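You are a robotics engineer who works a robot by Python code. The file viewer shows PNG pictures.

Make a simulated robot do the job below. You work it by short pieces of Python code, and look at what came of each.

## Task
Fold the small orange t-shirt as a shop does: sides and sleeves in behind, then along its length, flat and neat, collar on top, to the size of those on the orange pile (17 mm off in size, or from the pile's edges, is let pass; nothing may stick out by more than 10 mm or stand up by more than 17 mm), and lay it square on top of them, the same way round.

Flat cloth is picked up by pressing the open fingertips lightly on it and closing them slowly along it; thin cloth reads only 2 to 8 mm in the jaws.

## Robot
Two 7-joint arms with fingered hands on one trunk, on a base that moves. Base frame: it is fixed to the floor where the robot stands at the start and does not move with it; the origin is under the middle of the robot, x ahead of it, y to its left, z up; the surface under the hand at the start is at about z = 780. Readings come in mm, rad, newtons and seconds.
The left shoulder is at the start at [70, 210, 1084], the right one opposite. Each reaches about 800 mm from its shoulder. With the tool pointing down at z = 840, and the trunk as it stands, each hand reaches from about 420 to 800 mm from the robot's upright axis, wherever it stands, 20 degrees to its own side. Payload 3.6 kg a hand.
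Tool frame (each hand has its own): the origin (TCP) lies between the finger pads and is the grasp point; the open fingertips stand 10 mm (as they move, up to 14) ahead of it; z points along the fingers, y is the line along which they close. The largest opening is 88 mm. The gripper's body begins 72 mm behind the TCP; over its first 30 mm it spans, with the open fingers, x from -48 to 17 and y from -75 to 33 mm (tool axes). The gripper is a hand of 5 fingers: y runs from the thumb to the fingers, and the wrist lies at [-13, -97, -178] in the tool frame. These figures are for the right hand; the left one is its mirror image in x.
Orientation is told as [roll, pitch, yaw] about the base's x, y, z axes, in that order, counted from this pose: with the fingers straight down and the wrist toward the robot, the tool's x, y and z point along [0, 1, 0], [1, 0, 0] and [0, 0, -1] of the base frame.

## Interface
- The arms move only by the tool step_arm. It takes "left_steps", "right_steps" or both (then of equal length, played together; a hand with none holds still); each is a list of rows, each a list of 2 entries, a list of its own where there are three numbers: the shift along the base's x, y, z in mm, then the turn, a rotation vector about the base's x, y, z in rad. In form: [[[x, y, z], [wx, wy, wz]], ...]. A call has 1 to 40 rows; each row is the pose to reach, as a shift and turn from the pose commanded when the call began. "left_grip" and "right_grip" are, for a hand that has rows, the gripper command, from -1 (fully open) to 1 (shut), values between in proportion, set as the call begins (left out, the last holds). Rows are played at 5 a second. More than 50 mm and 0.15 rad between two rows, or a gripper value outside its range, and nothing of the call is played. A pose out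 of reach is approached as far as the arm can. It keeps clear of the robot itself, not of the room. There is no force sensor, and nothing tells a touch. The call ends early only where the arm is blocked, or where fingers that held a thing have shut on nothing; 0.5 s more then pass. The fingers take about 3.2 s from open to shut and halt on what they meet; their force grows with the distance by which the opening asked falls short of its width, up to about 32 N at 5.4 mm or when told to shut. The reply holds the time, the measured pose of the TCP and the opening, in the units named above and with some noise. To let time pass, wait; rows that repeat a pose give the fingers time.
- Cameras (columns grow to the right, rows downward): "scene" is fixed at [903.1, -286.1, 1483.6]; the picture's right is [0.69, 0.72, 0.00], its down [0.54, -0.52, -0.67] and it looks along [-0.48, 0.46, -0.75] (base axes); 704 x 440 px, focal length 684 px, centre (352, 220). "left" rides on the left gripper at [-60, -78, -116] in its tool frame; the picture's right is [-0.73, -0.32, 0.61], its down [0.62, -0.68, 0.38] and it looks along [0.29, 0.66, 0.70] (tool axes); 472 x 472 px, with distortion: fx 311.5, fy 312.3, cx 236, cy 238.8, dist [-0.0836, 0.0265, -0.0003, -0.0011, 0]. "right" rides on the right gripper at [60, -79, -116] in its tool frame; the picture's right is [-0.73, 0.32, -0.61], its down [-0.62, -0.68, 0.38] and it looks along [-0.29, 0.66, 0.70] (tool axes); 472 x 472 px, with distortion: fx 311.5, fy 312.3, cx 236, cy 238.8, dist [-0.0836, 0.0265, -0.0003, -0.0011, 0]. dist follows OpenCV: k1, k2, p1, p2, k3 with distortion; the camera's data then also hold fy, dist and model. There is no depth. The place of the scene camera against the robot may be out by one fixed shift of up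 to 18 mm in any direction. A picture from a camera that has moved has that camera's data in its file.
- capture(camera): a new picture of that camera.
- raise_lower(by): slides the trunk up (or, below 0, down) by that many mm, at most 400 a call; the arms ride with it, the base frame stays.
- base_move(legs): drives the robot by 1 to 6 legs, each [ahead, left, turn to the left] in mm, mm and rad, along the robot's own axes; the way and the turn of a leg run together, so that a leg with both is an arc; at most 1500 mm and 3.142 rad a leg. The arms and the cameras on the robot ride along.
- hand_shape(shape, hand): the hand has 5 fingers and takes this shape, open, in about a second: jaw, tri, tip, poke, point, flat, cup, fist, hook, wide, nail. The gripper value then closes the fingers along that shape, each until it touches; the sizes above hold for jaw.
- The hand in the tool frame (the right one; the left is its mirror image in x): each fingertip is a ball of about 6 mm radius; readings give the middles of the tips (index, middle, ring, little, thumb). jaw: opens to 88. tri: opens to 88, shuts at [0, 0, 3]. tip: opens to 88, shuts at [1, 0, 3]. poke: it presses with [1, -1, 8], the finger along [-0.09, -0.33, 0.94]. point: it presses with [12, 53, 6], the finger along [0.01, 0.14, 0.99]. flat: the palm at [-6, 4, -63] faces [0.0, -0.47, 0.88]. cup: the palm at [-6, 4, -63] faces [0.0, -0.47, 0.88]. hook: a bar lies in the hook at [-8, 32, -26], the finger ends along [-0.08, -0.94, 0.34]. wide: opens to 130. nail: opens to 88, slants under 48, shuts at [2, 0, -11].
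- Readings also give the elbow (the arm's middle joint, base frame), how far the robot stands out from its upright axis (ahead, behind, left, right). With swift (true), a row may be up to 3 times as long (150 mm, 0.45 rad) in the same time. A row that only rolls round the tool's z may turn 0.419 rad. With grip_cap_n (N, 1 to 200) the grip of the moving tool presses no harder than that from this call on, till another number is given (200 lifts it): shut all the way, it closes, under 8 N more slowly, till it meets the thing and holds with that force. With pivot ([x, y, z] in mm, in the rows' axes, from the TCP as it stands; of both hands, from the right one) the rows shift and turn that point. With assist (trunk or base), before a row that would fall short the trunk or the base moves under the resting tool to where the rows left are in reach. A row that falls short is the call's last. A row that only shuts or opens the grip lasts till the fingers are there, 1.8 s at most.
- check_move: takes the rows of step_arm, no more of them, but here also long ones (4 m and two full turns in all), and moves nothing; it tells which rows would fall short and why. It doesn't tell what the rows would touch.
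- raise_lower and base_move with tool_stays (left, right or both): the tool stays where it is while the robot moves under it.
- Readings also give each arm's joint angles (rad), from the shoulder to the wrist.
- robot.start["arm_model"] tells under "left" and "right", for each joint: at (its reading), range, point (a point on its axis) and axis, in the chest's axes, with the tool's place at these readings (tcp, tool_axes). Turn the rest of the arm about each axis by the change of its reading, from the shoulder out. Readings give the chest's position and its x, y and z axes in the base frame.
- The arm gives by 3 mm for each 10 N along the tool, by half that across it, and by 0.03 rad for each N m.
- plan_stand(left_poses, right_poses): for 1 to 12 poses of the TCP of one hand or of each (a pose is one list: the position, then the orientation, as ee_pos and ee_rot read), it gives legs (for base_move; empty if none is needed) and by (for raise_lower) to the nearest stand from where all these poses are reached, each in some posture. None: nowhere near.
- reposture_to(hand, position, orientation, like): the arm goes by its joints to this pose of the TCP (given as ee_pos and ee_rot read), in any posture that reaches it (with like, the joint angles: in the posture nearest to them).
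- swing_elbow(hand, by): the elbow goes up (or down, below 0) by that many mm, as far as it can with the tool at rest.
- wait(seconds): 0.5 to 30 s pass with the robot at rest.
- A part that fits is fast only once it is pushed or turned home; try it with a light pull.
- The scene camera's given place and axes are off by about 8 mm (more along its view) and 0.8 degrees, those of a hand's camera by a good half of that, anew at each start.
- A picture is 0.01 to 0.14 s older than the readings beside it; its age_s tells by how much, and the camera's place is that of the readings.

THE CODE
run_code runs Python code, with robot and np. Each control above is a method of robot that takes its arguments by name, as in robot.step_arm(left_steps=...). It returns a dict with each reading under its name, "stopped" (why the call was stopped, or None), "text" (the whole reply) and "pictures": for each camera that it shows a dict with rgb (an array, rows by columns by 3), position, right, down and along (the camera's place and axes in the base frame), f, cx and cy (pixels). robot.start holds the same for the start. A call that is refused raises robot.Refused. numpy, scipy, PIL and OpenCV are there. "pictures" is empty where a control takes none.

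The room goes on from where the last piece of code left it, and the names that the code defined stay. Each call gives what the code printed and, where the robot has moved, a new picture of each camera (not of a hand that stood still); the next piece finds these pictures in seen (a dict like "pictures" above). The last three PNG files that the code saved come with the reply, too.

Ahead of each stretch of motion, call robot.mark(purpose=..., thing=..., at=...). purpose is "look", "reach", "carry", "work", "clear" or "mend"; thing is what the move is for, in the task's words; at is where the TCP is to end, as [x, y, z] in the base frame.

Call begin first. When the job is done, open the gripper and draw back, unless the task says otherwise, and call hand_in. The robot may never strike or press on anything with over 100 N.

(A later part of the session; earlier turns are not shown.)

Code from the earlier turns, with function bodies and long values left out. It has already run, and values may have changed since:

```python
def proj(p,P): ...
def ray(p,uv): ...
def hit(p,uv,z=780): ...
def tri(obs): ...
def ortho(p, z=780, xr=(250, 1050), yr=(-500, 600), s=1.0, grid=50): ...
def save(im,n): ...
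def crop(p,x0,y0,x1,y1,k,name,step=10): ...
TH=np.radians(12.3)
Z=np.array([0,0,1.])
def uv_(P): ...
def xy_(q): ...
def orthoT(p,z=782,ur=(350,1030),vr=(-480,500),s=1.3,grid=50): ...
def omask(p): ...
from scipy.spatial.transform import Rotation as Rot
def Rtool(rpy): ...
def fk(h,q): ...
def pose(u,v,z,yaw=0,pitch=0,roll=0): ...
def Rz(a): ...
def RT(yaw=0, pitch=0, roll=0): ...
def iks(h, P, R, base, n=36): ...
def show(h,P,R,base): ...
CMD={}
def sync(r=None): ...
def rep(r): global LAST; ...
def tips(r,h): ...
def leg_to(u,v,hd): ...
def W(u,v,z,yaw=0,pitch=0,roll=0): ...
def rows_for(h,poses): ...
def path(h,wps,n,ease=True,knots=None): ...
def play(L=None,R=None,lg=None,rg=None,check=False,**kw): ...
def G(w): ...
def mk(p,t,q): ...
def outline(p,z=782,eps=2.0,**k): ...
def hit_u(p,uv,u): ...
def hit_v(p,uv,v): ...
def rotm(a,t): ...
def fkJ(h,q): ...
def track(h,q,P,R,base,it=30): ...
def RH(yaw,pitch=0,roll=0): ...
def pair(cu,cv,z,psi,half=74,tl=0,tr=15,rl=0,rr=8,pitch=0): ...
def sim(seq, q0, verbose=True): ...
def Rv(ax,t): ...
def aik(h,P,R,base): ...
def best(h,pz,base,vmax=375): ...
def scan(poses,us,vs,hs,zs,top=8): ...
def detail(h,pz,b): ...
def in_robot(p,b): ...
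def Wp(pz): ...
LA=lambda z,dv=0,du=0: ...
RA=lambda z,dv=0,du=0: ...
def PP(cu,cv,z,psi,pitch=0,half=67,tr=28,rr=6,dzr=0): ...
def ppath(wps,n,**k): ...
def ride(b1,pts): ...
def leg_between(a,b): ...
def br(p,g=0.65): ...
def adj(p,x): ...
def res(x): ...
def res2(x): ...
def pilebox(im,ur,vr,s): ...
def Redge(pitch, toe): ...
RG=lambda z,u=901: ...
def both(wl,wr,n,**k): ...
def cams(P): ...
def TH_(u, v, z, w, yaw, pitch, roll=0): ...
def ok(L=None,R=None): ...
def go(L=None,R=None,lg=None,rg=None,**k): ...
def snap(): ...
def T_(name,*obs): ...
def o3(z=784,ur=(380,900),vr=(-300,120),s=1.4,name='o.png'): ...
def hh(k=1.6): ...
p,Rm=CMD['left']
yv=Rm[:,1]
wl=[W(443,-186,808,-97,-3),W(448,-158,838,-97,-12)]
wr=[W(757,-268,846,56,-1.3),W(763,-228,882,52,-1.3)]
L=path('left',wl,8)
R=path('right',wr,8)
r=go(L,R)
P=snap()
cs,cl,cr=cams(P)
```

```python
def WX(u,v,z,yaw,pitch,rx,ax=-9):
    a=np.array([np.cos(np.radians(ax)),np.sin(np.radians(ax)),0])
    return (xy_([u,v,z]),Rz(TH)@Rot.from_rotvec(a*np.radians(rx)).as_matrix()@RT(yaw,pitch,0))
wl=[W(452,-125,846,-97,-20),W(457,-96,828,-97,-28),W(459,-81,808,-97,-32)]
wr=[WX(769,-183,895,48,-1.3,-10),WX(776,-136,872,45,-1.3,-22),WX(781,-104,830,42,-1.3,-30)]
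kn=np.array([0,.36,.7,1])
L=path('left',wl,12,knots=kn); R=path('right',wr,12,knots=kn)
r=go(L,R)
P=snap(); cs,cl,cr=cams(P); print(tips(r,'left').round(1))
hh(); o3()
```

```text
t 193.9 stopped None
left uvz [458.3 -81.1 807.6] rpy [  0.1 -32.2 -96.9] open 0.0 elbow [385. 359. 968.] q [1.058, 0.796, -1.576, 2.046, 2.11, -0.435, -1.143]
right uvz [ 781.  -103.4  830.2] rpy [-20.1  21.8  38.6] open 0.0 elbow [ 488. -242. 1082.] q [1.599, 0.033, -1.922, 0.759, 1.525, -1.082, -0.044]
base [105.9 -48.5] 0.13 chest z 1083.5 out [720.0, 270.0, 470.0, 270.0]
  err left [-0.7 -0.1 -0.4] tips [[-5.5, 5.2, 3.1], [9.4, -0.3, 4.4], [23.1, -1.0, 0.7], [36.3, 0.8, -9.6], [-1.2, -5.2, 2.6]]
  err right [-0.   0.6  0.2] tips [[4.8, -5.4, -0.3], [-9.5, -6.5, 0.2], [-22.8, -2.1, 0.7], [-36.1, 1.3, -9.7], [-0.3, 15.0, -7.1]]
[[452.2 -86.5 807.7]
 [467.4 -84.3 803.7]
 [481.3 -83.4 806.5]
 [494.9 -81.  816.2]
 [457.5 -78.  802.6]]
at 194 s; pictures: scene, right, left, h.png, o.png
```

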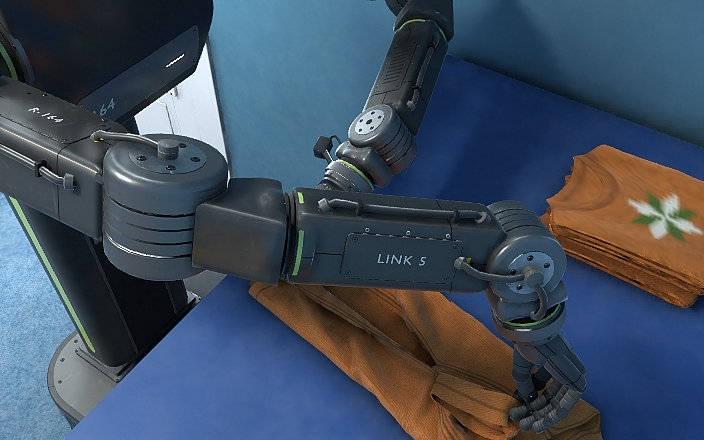

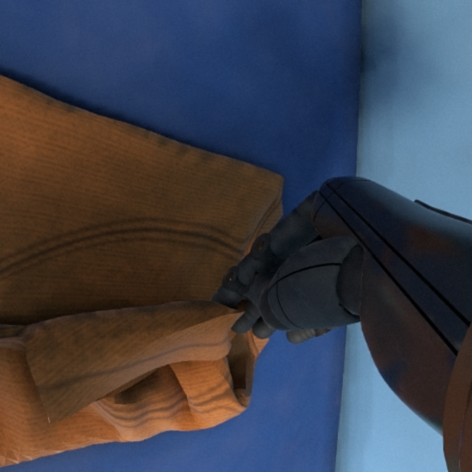

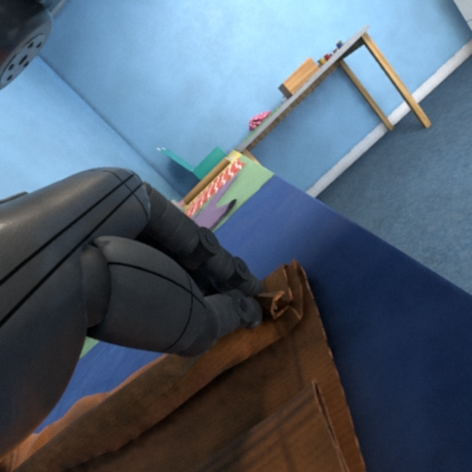

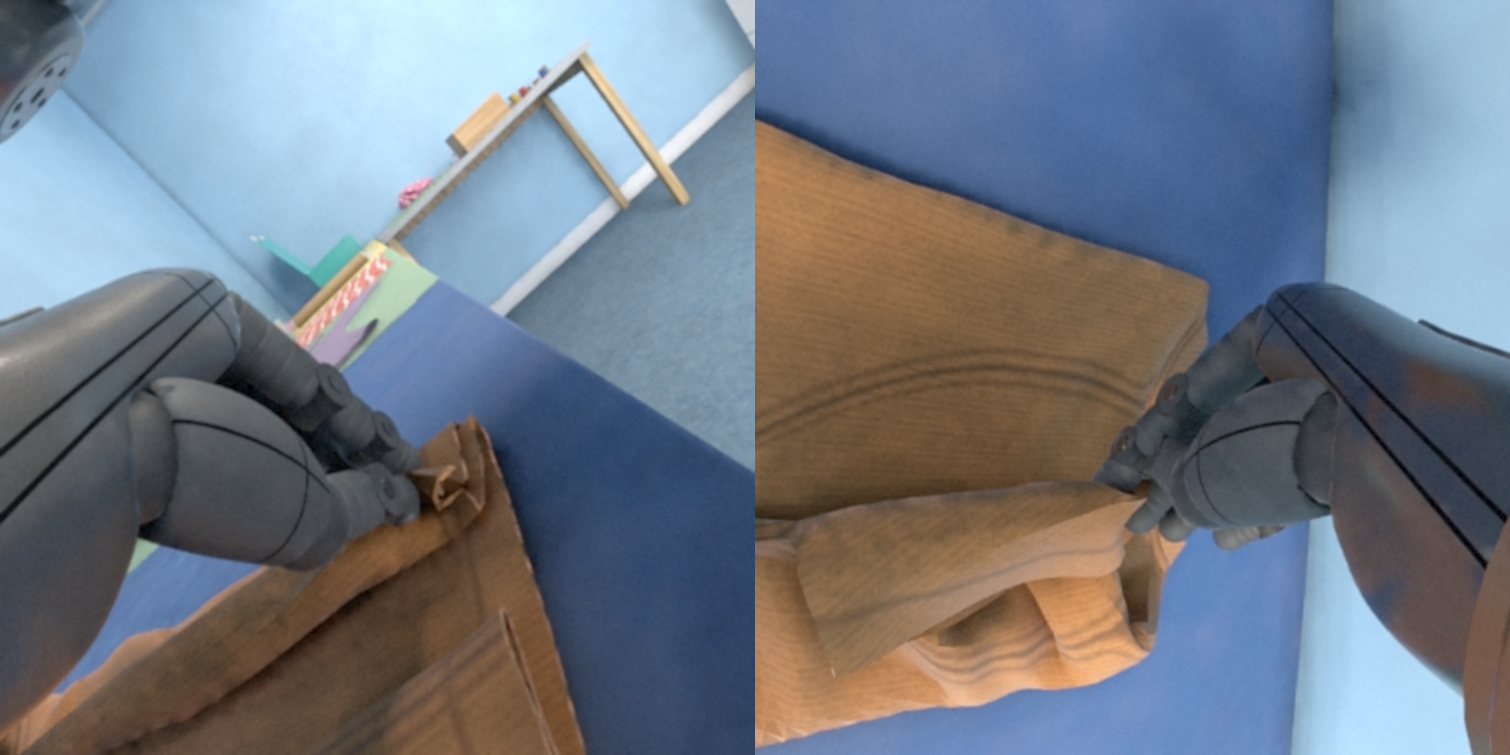

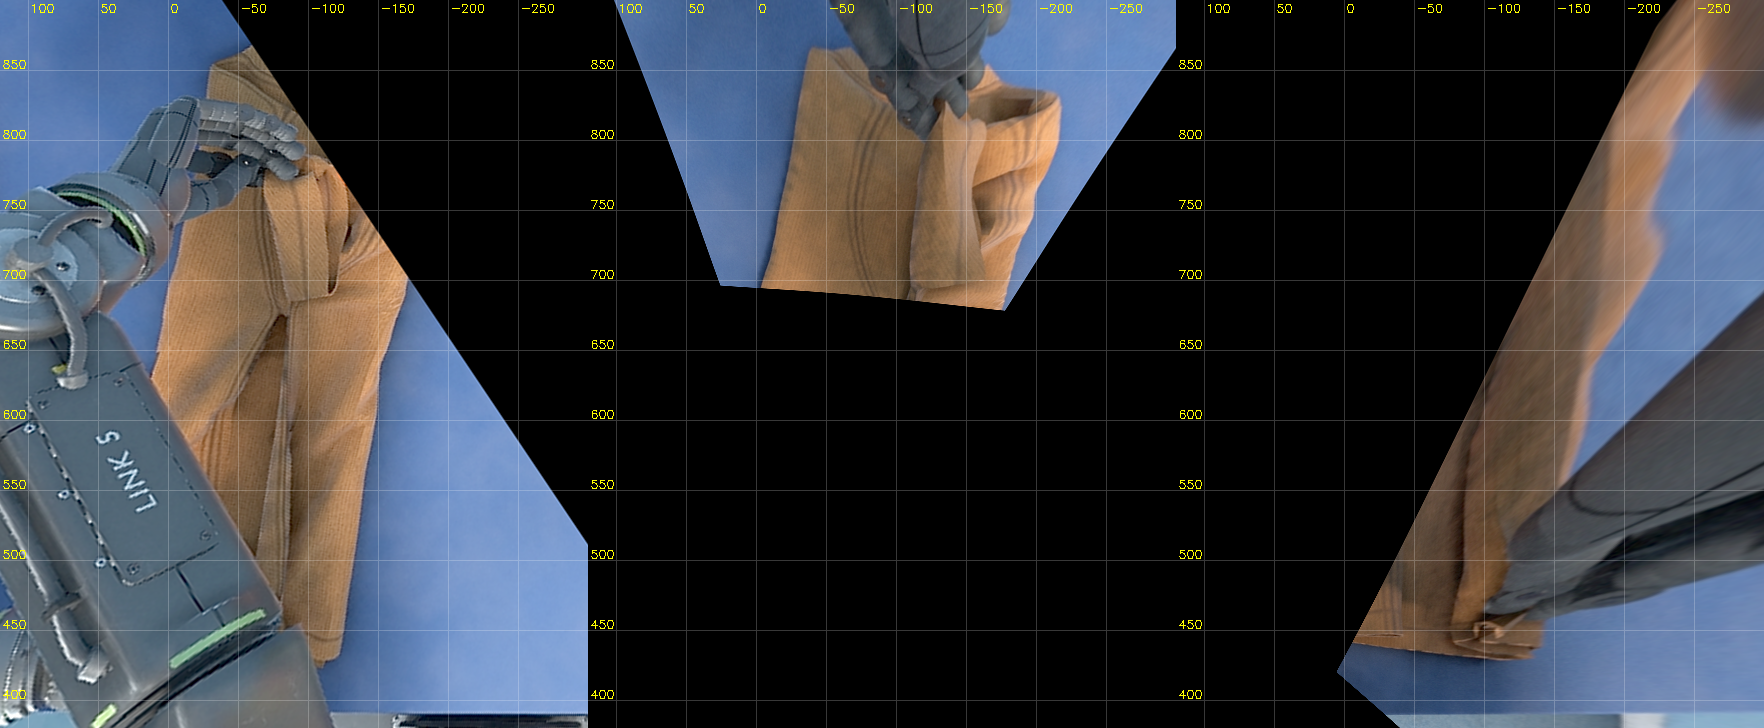

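```python
L=path('left',[W(457,-95,803,-97,-32)],4); R=path('right',[WX(779,-113,820,42,-1.3,-30)],4)
r=go(L,R)
P=snap(); cs,cl,cr=cams(P)
hh(); o3()
```

```text
t 197.2 stopped None
left uvz [457.1 -94.5 803.2] rpy [  0.1 -32.2 -96.9] open 0.0 elbow [393. 349. 965.] q [1.065, 0.752, -1.599, 2.03, 2.075, -0.405, -1.11]
right uvz [ 779.3 -113.2  819.9] rpy [-20.   21.8  38.6] open 0.0 elbow [ 488. -253. 1079.] q [1.588, 0.068, -1.929, 0.799, 1.508, -1.063, -0.028]
base [105.9 -48.5] 0.13 chest z 1083.5 out [720.0, 270.0, 460.0, 280.0]
  err left [0.1 0.5 0.2] tips [[-5.5, 5.2, 3.1], [9.4, -0.3, 4.4], [23.1, -1.0, 0.7], [36.3, 0.8, -9.6], [-1.2, -5.2, 2.6]]
  err right [ 0.3 -0.2 -0.1] tips [[4.8, -5.4, -0.3], [-9.5, -6.5, 0.2], [-22.8, -2.1, 0.7], [-36.1, 1.3, -9.7], [-0.3, 15.0, -7.1]]
at 197 s; pictures: scene, right, left, h.png, o.png
```

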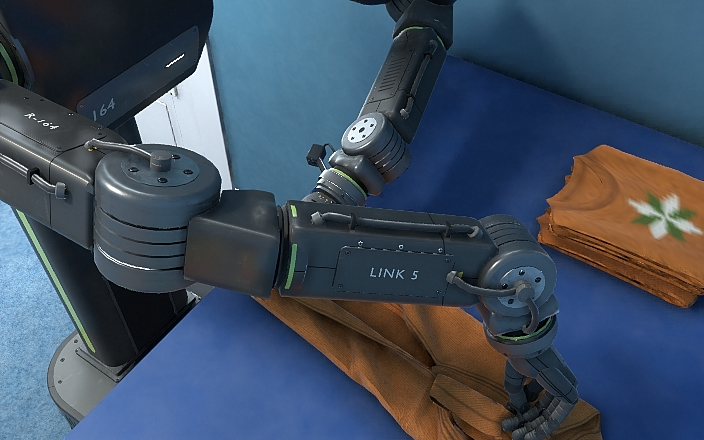

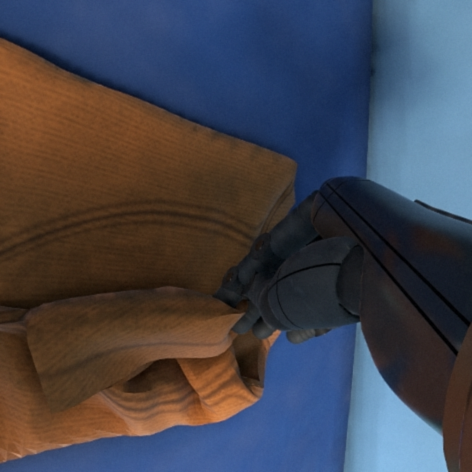

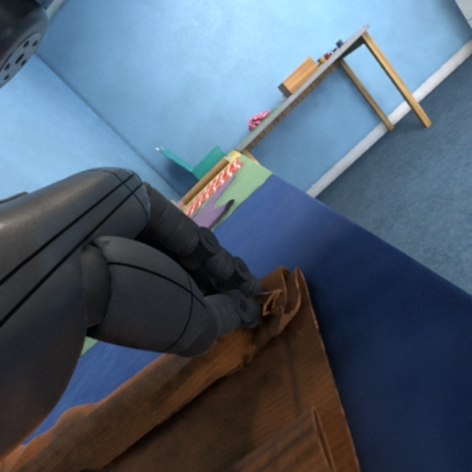

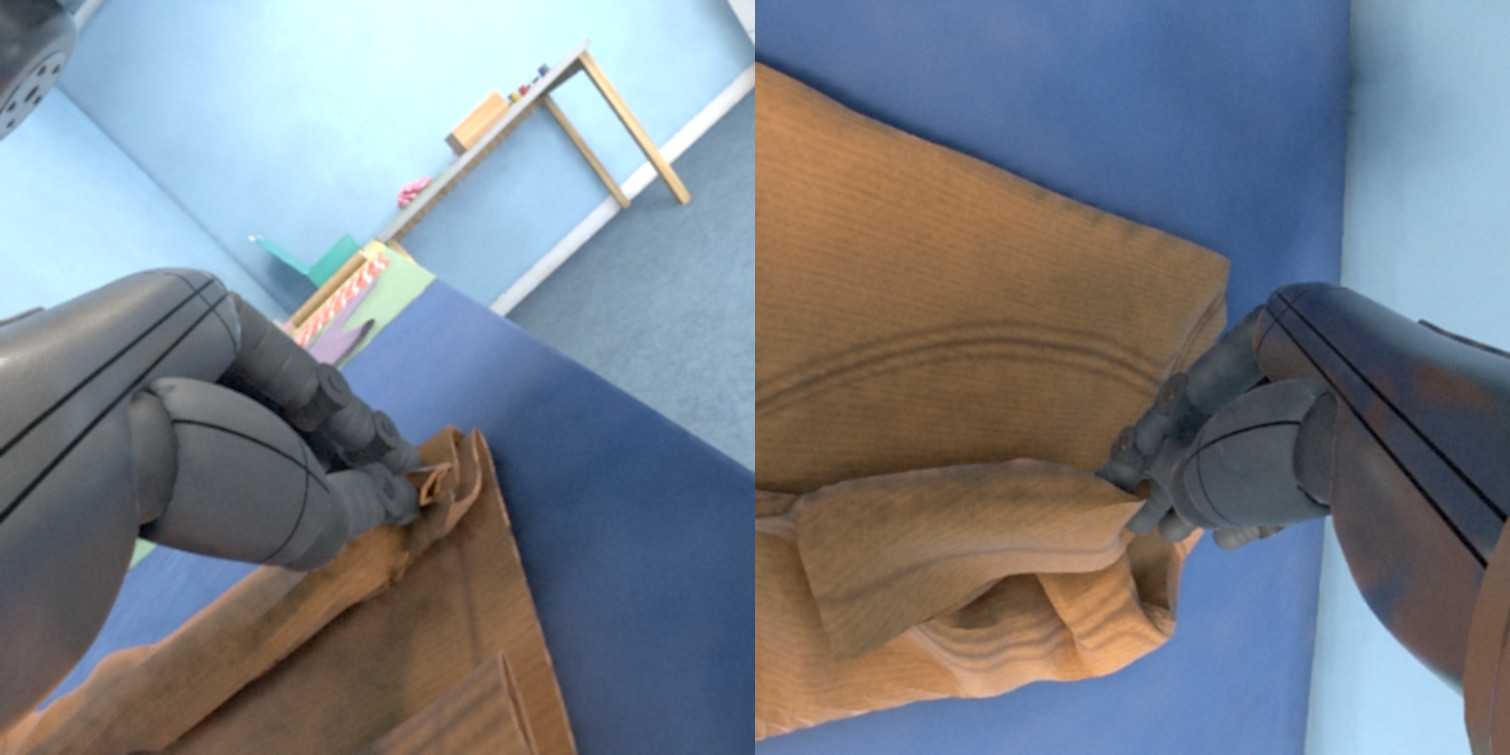

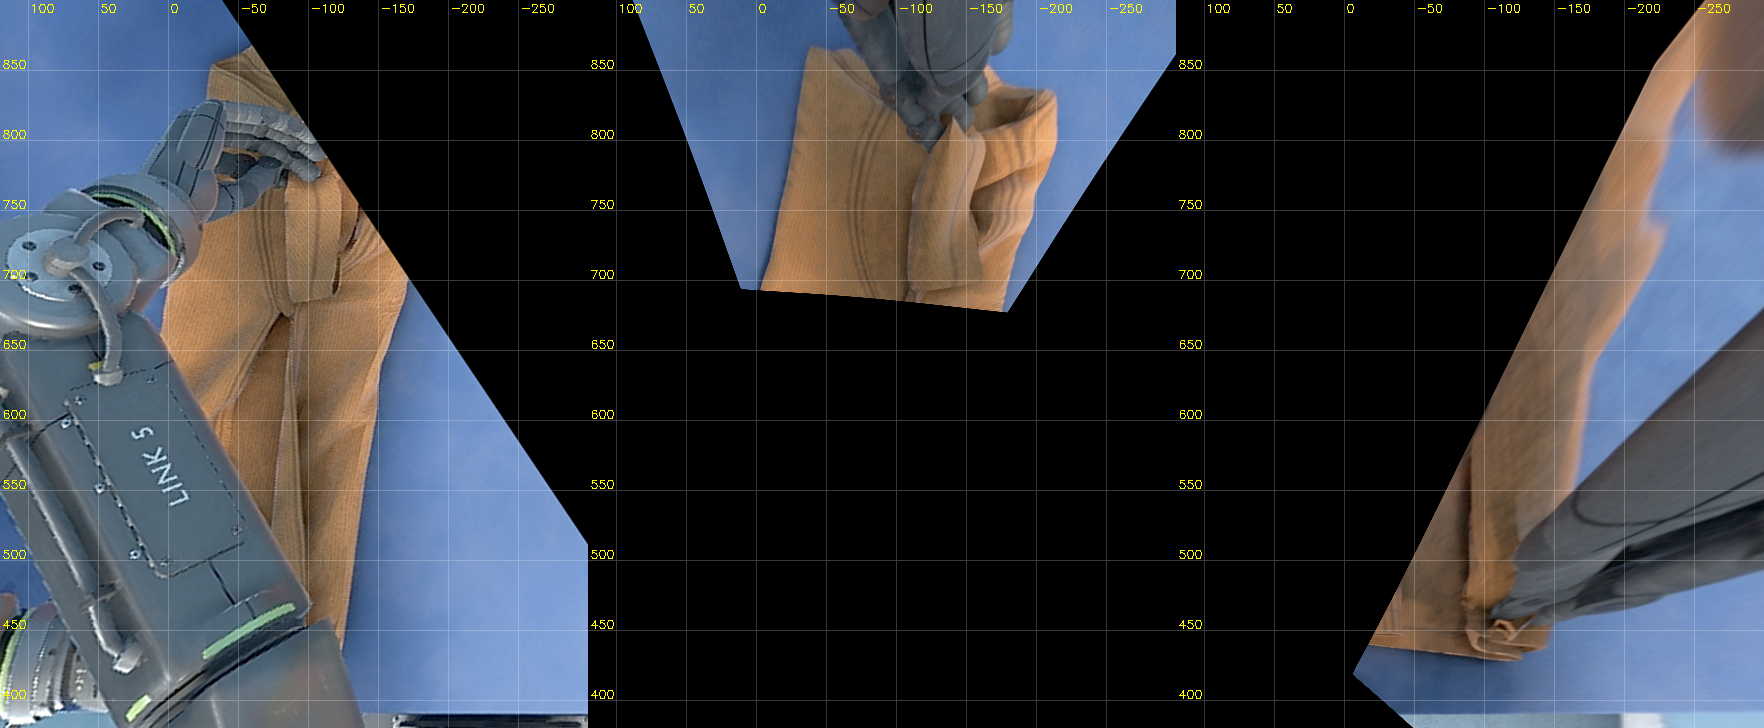

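```python
wl=[W(458,-84,807,-97,-30),W(461,-55,809,-97,-22),W(468,-25,840,-92,-12)]
wr=[WX(780,-100,822,42,-1.3,-28),WX(778,-66,822,38,-1.3,-16),WX(765,-50,862,30,-1.3,-4)]
kn=np.array([0,.35,.7,1])
L=path('left',wl,12,knots=kn,ease=False); R=path('right',wr,12,knots=kn,ease=False)
mk('clear','small orange t-shirt',[765,-50,862]); r=go(L,R,G(18),G(24))
P=snap(); cs,cl,cr=cams(P)
hh(); o3()
```

```text
t 200.2 stopped None
left uvz [467.1 -24.8 839.5] rpy [  0.3 -11.9 -91.9] open 18.9 elbow [ 400.  376. 1072.] q [1.56, 0.864, -1.883, 2.224, 1.702, -0.506, -0.445]
right uvz [764.7 -49.7 861.6] rpy [-3.3  1.5 30.4] open 24.8 elbow [ 484. -304. 1107.] q [1.677, 0.236, -1.899, 1.18, 1.422, -0.792, 0.538]
base [105.9 -48.5] 0.13 chest z 1083.4 out [710.0, 270.0, 500.0, 330.0]
  err left [-0.9  0.2 -0.5] tips [[-5.2, 14.3, 3.3], [8.9, 15.7, 2.7], [22.7, 16.3, 0.2], [36.4, 16.6, -10.2], [0.1, -15.6, 2.5]]
  err right [-0.3  0.3 -0.4] tips [[4.7, 18.1, 2.7], [-8.6, 18.4, 3.7], [-23.0, 18.0, 0.3], [-35.8, 19.5, -10.2], [0.2, -19.3, 2.0]]
at 200 s; pictures: scene, right, left, h.png, o.png
```

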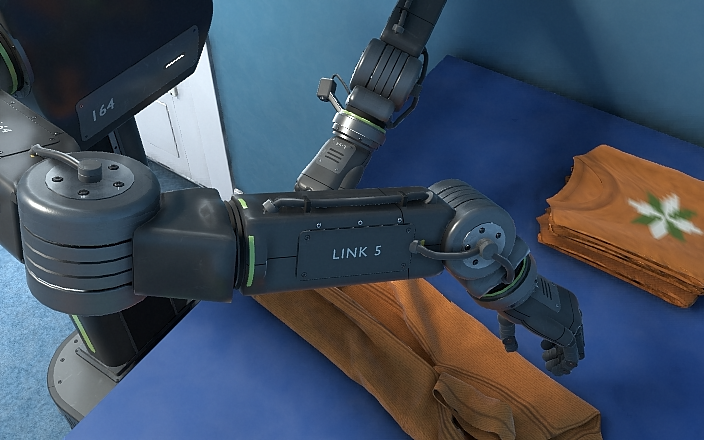

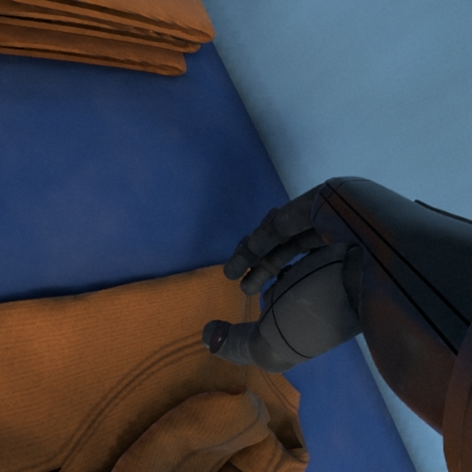

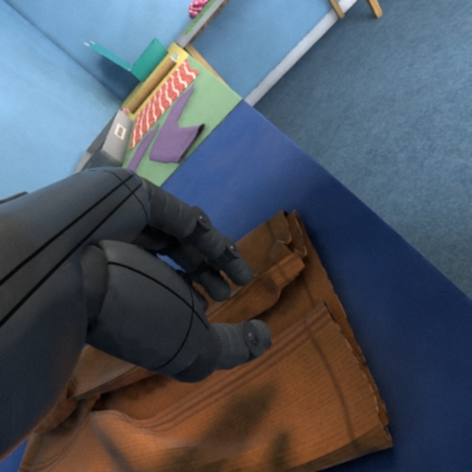

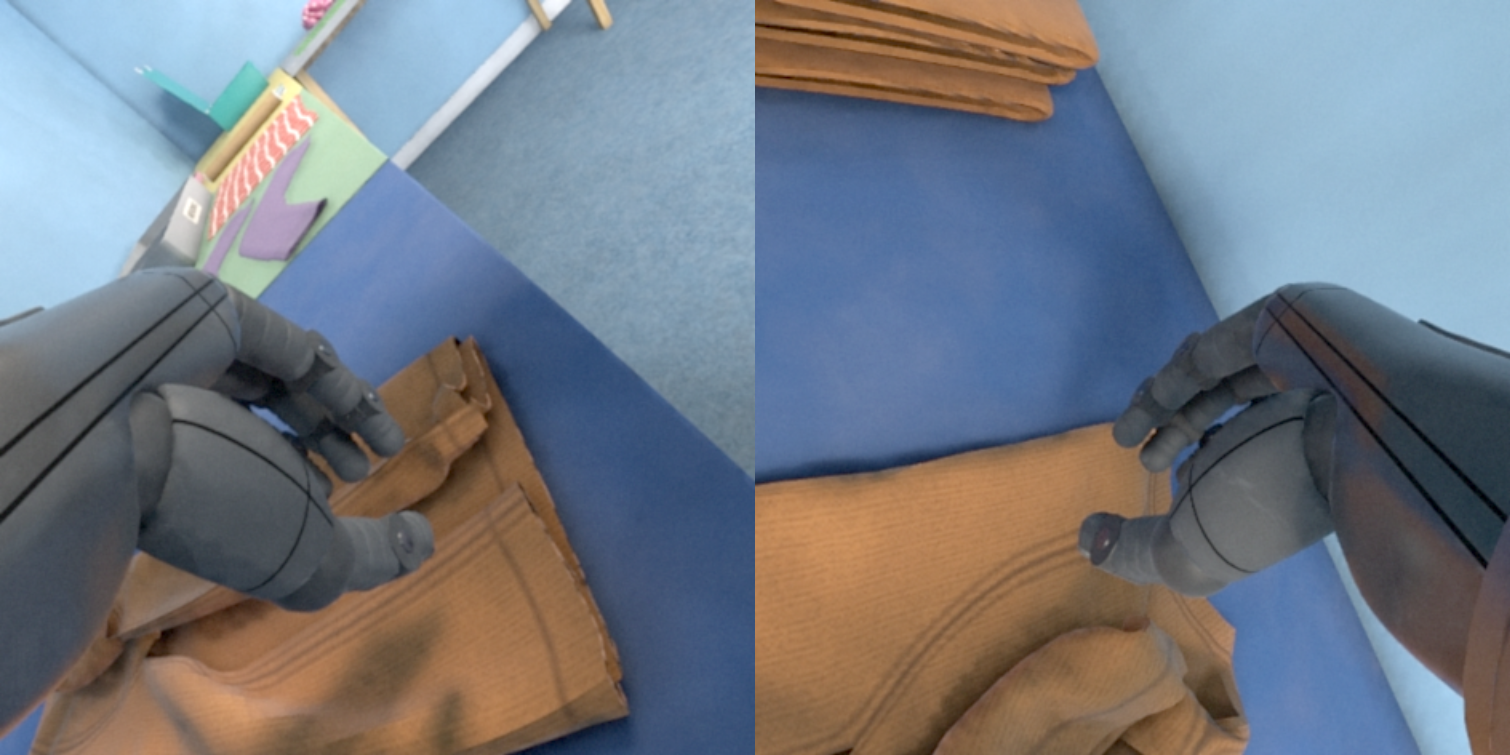

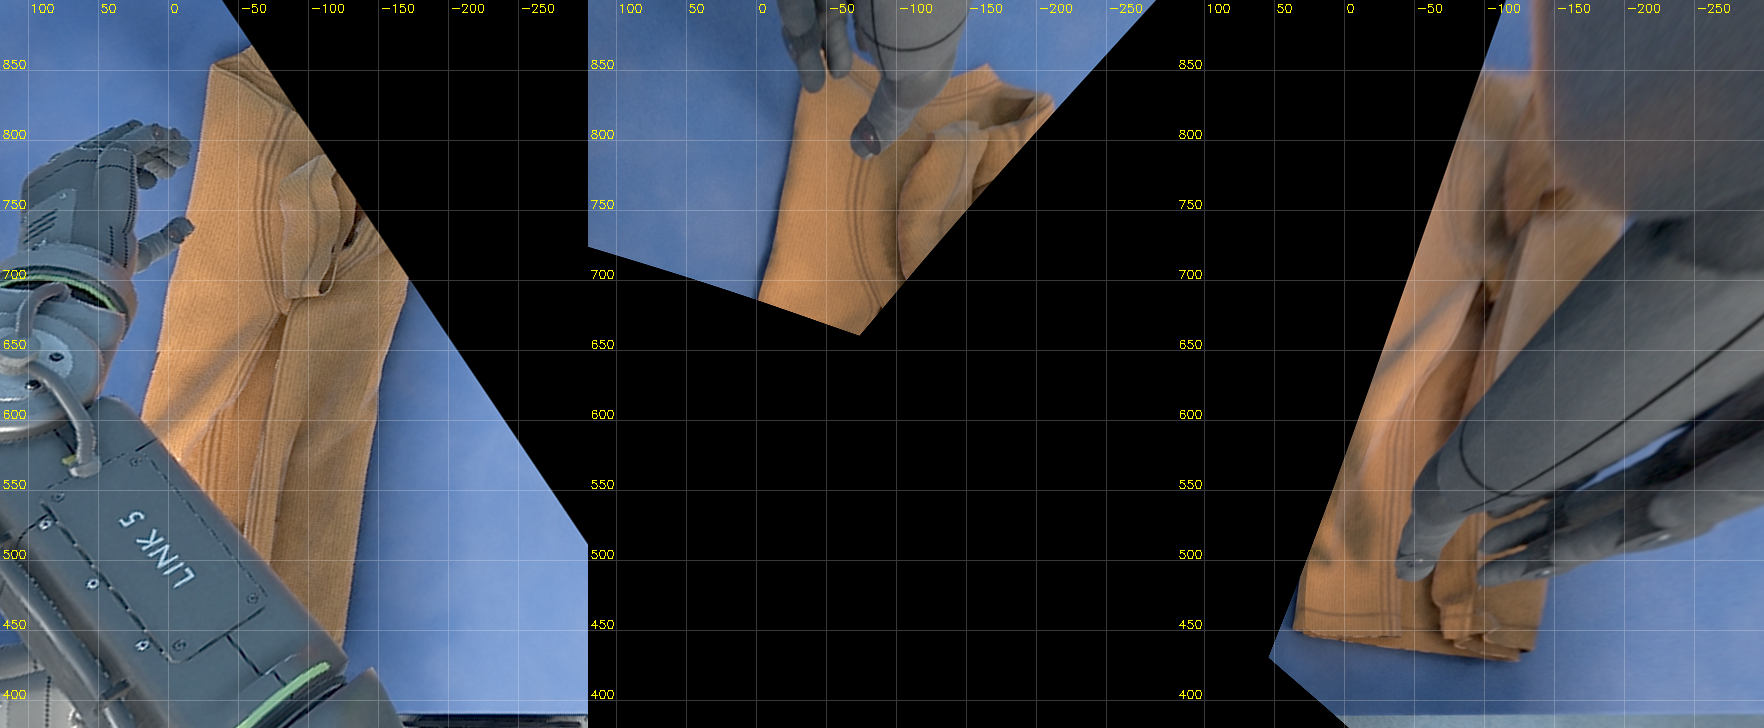

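```python
crop(br(cs),330,290,600,440,5,'a.png'); crop(br(cl),180,180,420,472,4,'b.png'); crop(br(cr),60,340,340,472,5,'c.png')
```

```text
at 200 s; pictures: a.png, b.png, c.png
```

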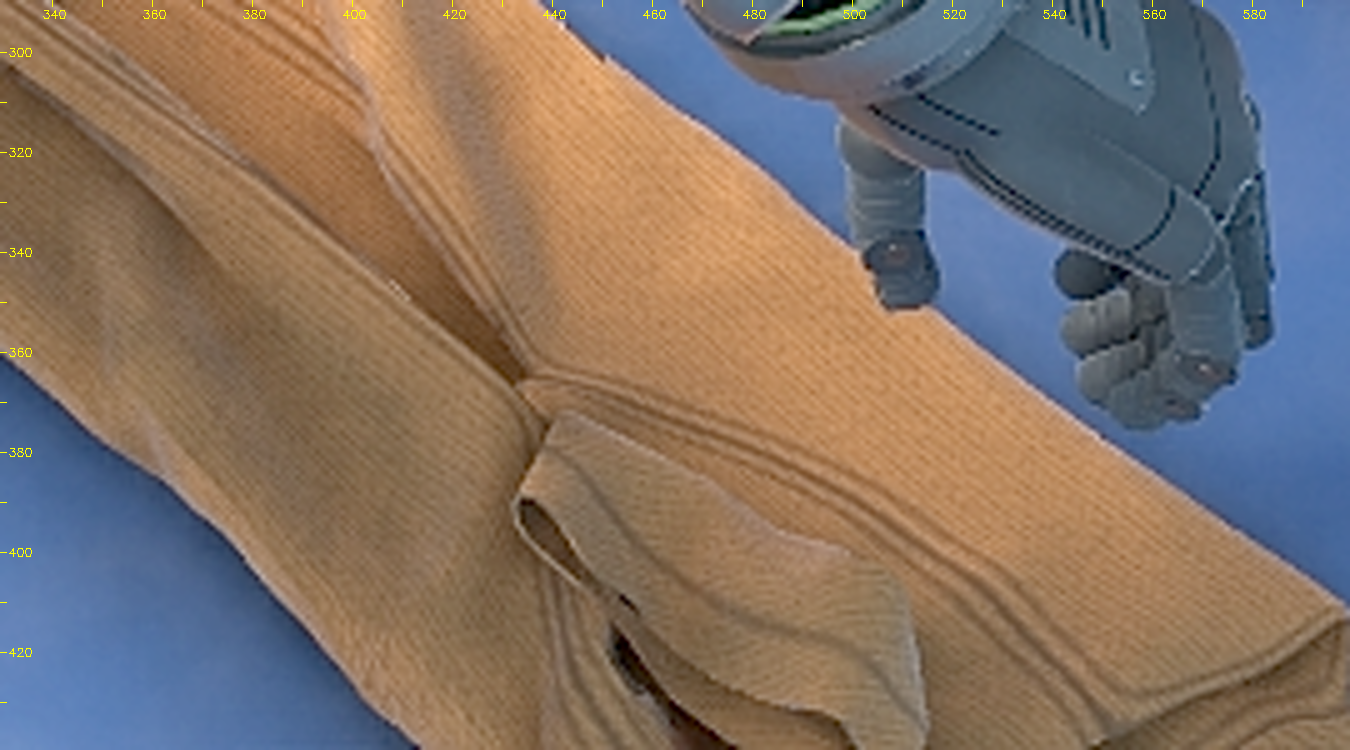

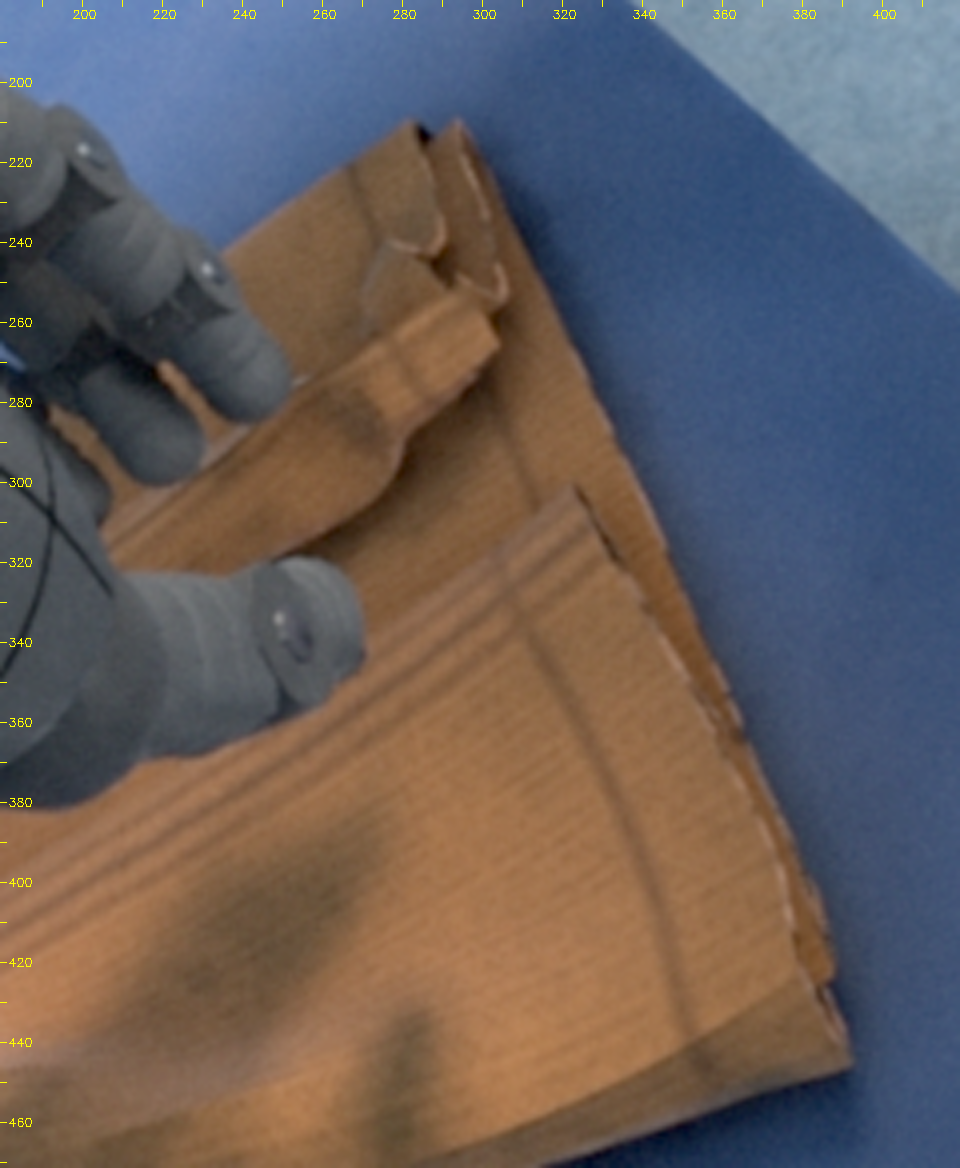

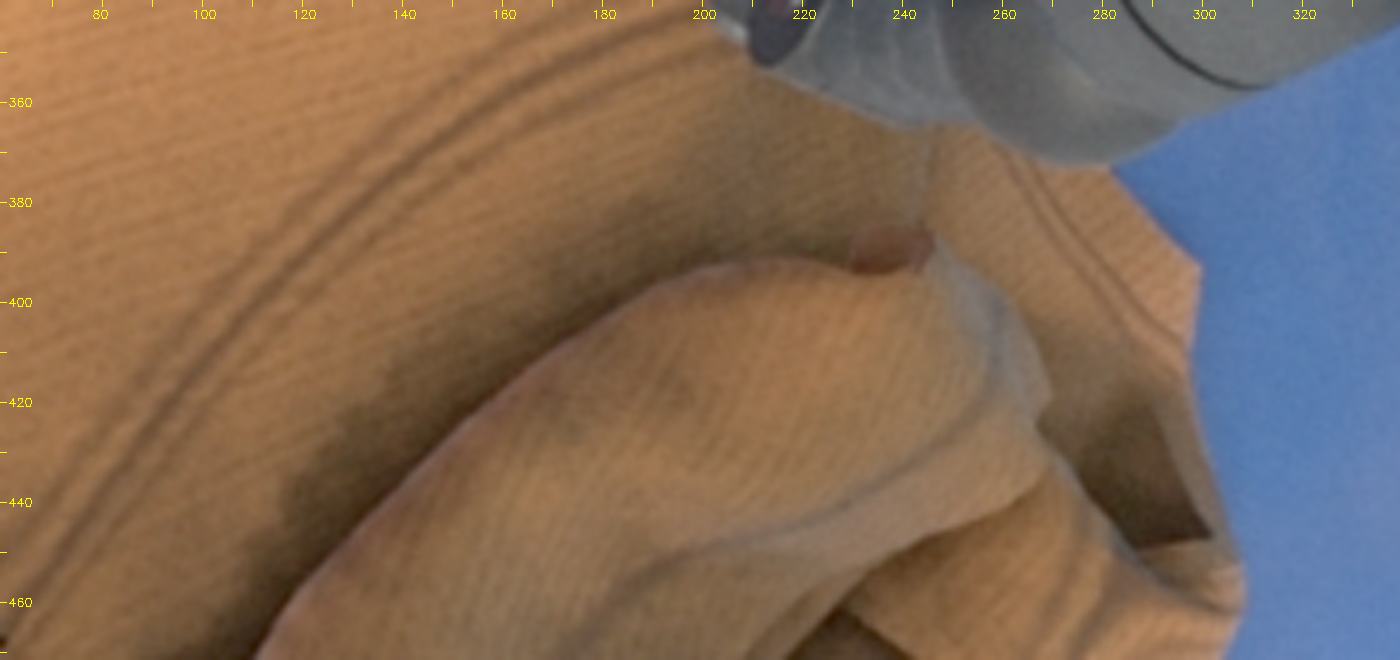

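```python
wl=[W(463,-75,842,-96,-4),W(459,-100,818,-97,0.7),W(459,-99,793.8,-97,0.7)]
wr=[W(752,-150,885,42,-1.3),W(742,-292,862,58,-1.3)]
L=path('left',wl,14); R=path('right',wr,14)
mk('work','small orange t-shirt',[460,-87,794]); r=go(L,R,G(16),G(30))
P=snap(); cs,cl,cr=cams(P); print(tips(r,'left').round(1))
hh(); o3()
```

```text
t 204.2 stopped None
left uvz [458.5 -99.2 793.9] rpy [  0.2   0.7 -96.7] open 17.0 elbow [ 469.  268. 1078.] q [1.588, 0.443, -1.963, 2.056, 1.44, -0.59, -0.077]
right uvz [ 742.5 -291.5  861.5] rpy [ 0.  -1.5 58.2] open 30.3 elbow [ 415. -459. 1064.] q [1.489, 0.796, -1.58, 1.155, 2.019, -0.976, -0.822]
base [105.9 -48.6] 0.13 chest z 1083.6 out [690.0, 270.0, 380.0, 470.0]
  err left [-0.5 -0.2  0.1] tips [[-5.2, 13.8, 3.2], [9.1, 13.7, 2.8], [23.0, 15.1, -0.1], [36.1, 15.4, -9.8], [0.6, -14.6, 2.3]]
  err right [ 0.5  0.5 -0.5] tips [[5.0, 21.2, 3.0], [-8.4, 21.6, 3.0], [-22.2, 21.8, -0.3], [-35.9, 23.1, -10.0], [0.2, -22.6, 1.8]]
[[ 451.7 -112.3  790.5]
 [ 465.9 -113.9  791. ]
 [ 479.6 -116.9  793.9]
 [ 492.5 -118.9  803.6]
 [ 460.8  -84.8  791.8]]
at 204 s; pictures: scene, right, left, h.png, o.png
```

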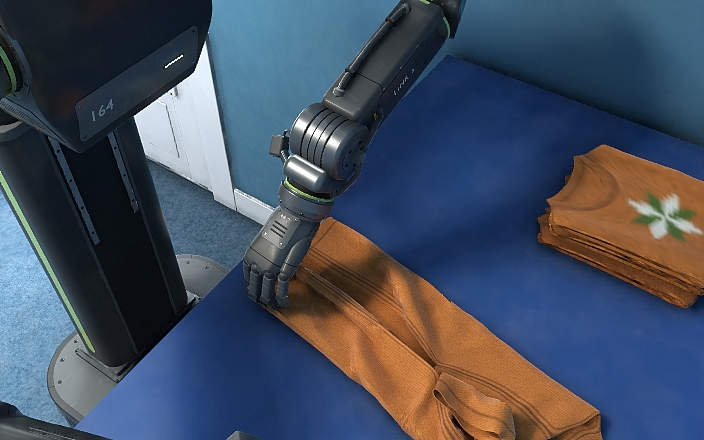

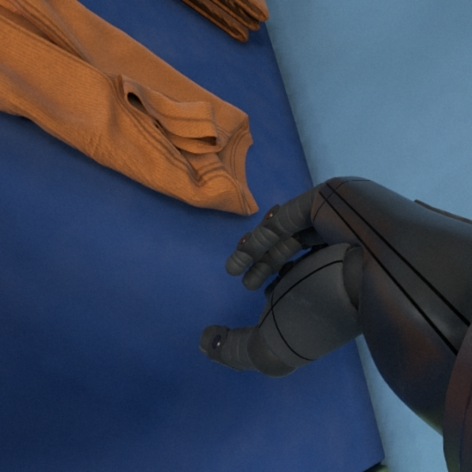

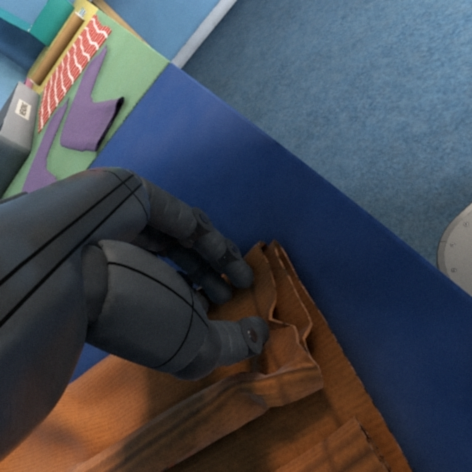

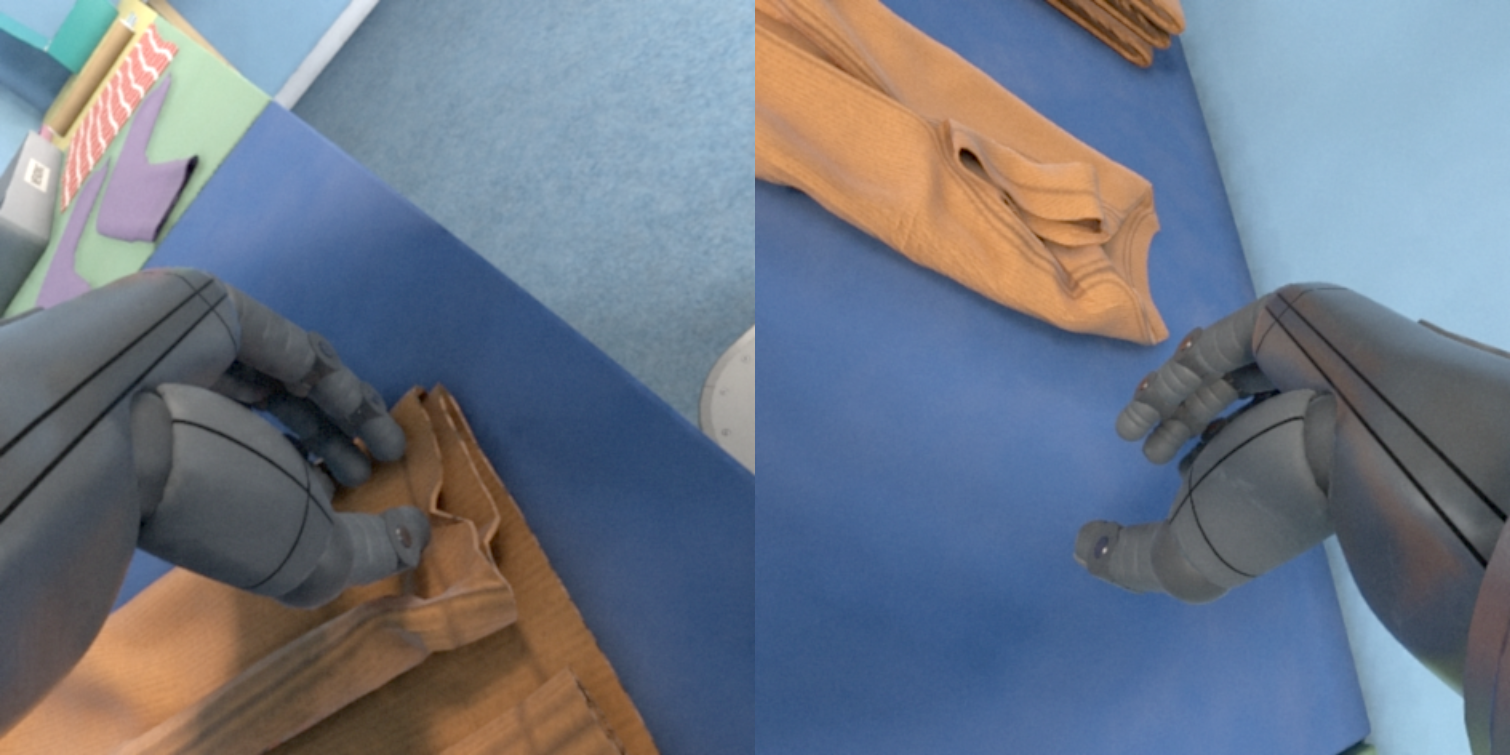

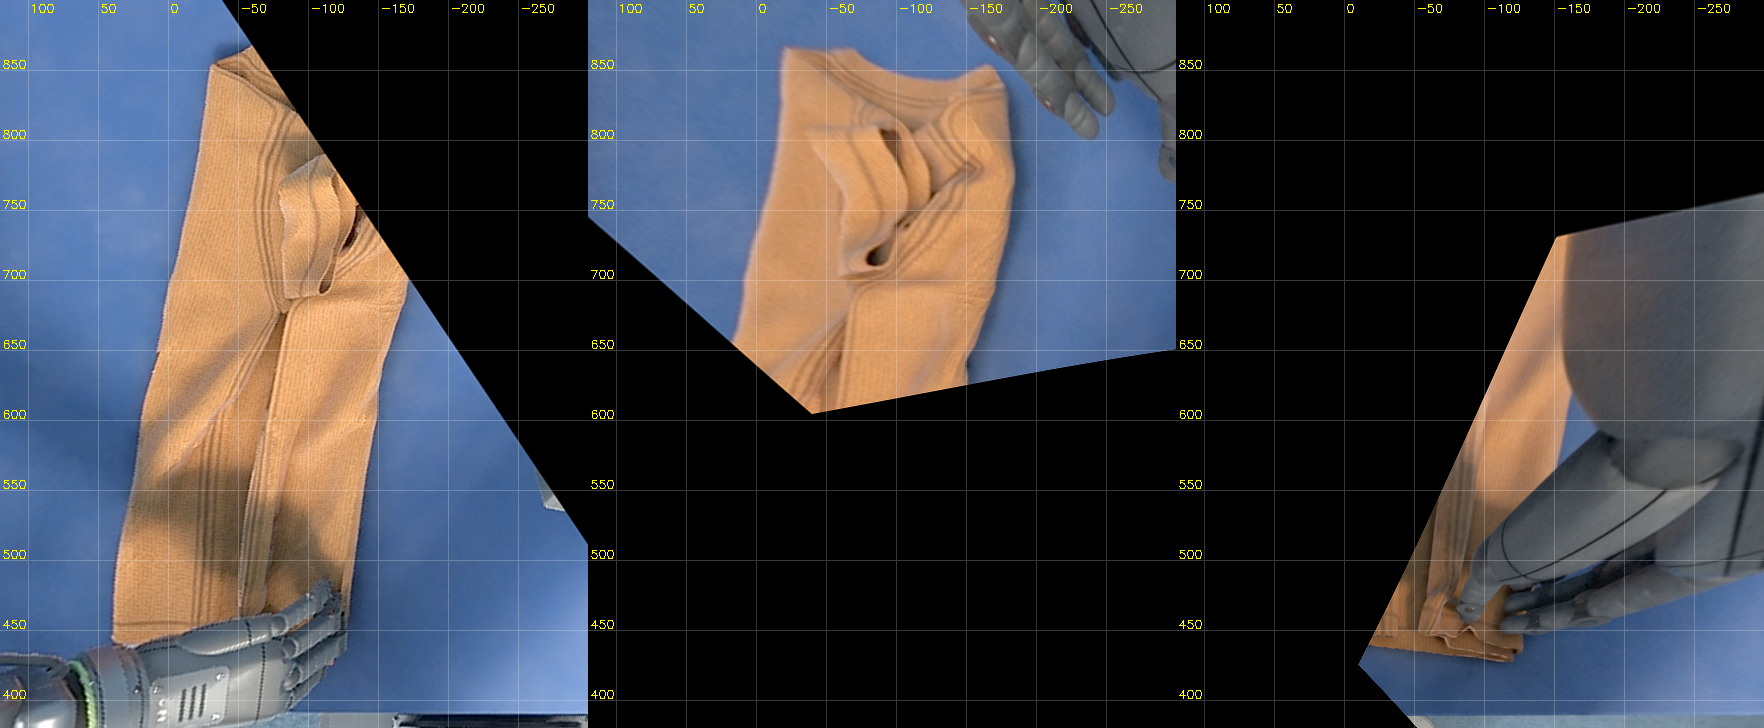

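```python
L=path('left',[W(459,-97,793.2,-97,0.4),W(460.5,-87,793.2,-97,0.2)],9,ease=False)
r=go(L,None,G(68))
P=snap(); cs,cl,cr=cams(P); print(tips(r,'left').round(1))
hh(); o3()
```

```text
t 206.5 stopped None
left uvz [460.1 -86.9 793.1] rpy [  0.1   0.2 -96.8] open 67.5 elbow [ 464.  280. 1081.] q [1.599, 0.482, -1.986, 2.07, 1.468, -0.567, -0.124]
right uvz [ 742.5 -291.4  861.4] rpy [ 0.  -1.5 58.2] open 30.3 elbow [ 415. -459. 1065.] q [1.487, 0.796, -1.58, 1.155, 2.019, -0.976, -0.822]
base [105.9 -48.6] 0.13 chest z 1084.3 out [690.0, 270.0, 400.0, 470.0]
  err left [-0.4  0.1 -0.1] tips [[-5.2, 40.8, 3.0], [9.6, 39.7, 2.6], [23.0, 39.7, 0.3], [36.1, 41.3, -13.3], [0.0, -39.0, 3.3]]
  err right [ 0.5  0.6 -0.6] tips [[5.0, 21.2, 3.0], [-8.4, 21.6, 3.0], [-22.2, 21.8, -0.3], [-35.9, 23.1, -10.0], [0.2, -22.6, 1.8]]
[[ 450.2 -126.8  790. ]
 [ 465.  -127.5  790.4]
 [ 478.3 -129.1  792.7]
 [ 491.1 -132.2  806.3]
 [ 464.8  -48.2  789.9]]
at 206 s; pictures: scene, left, h.png, o.png
```

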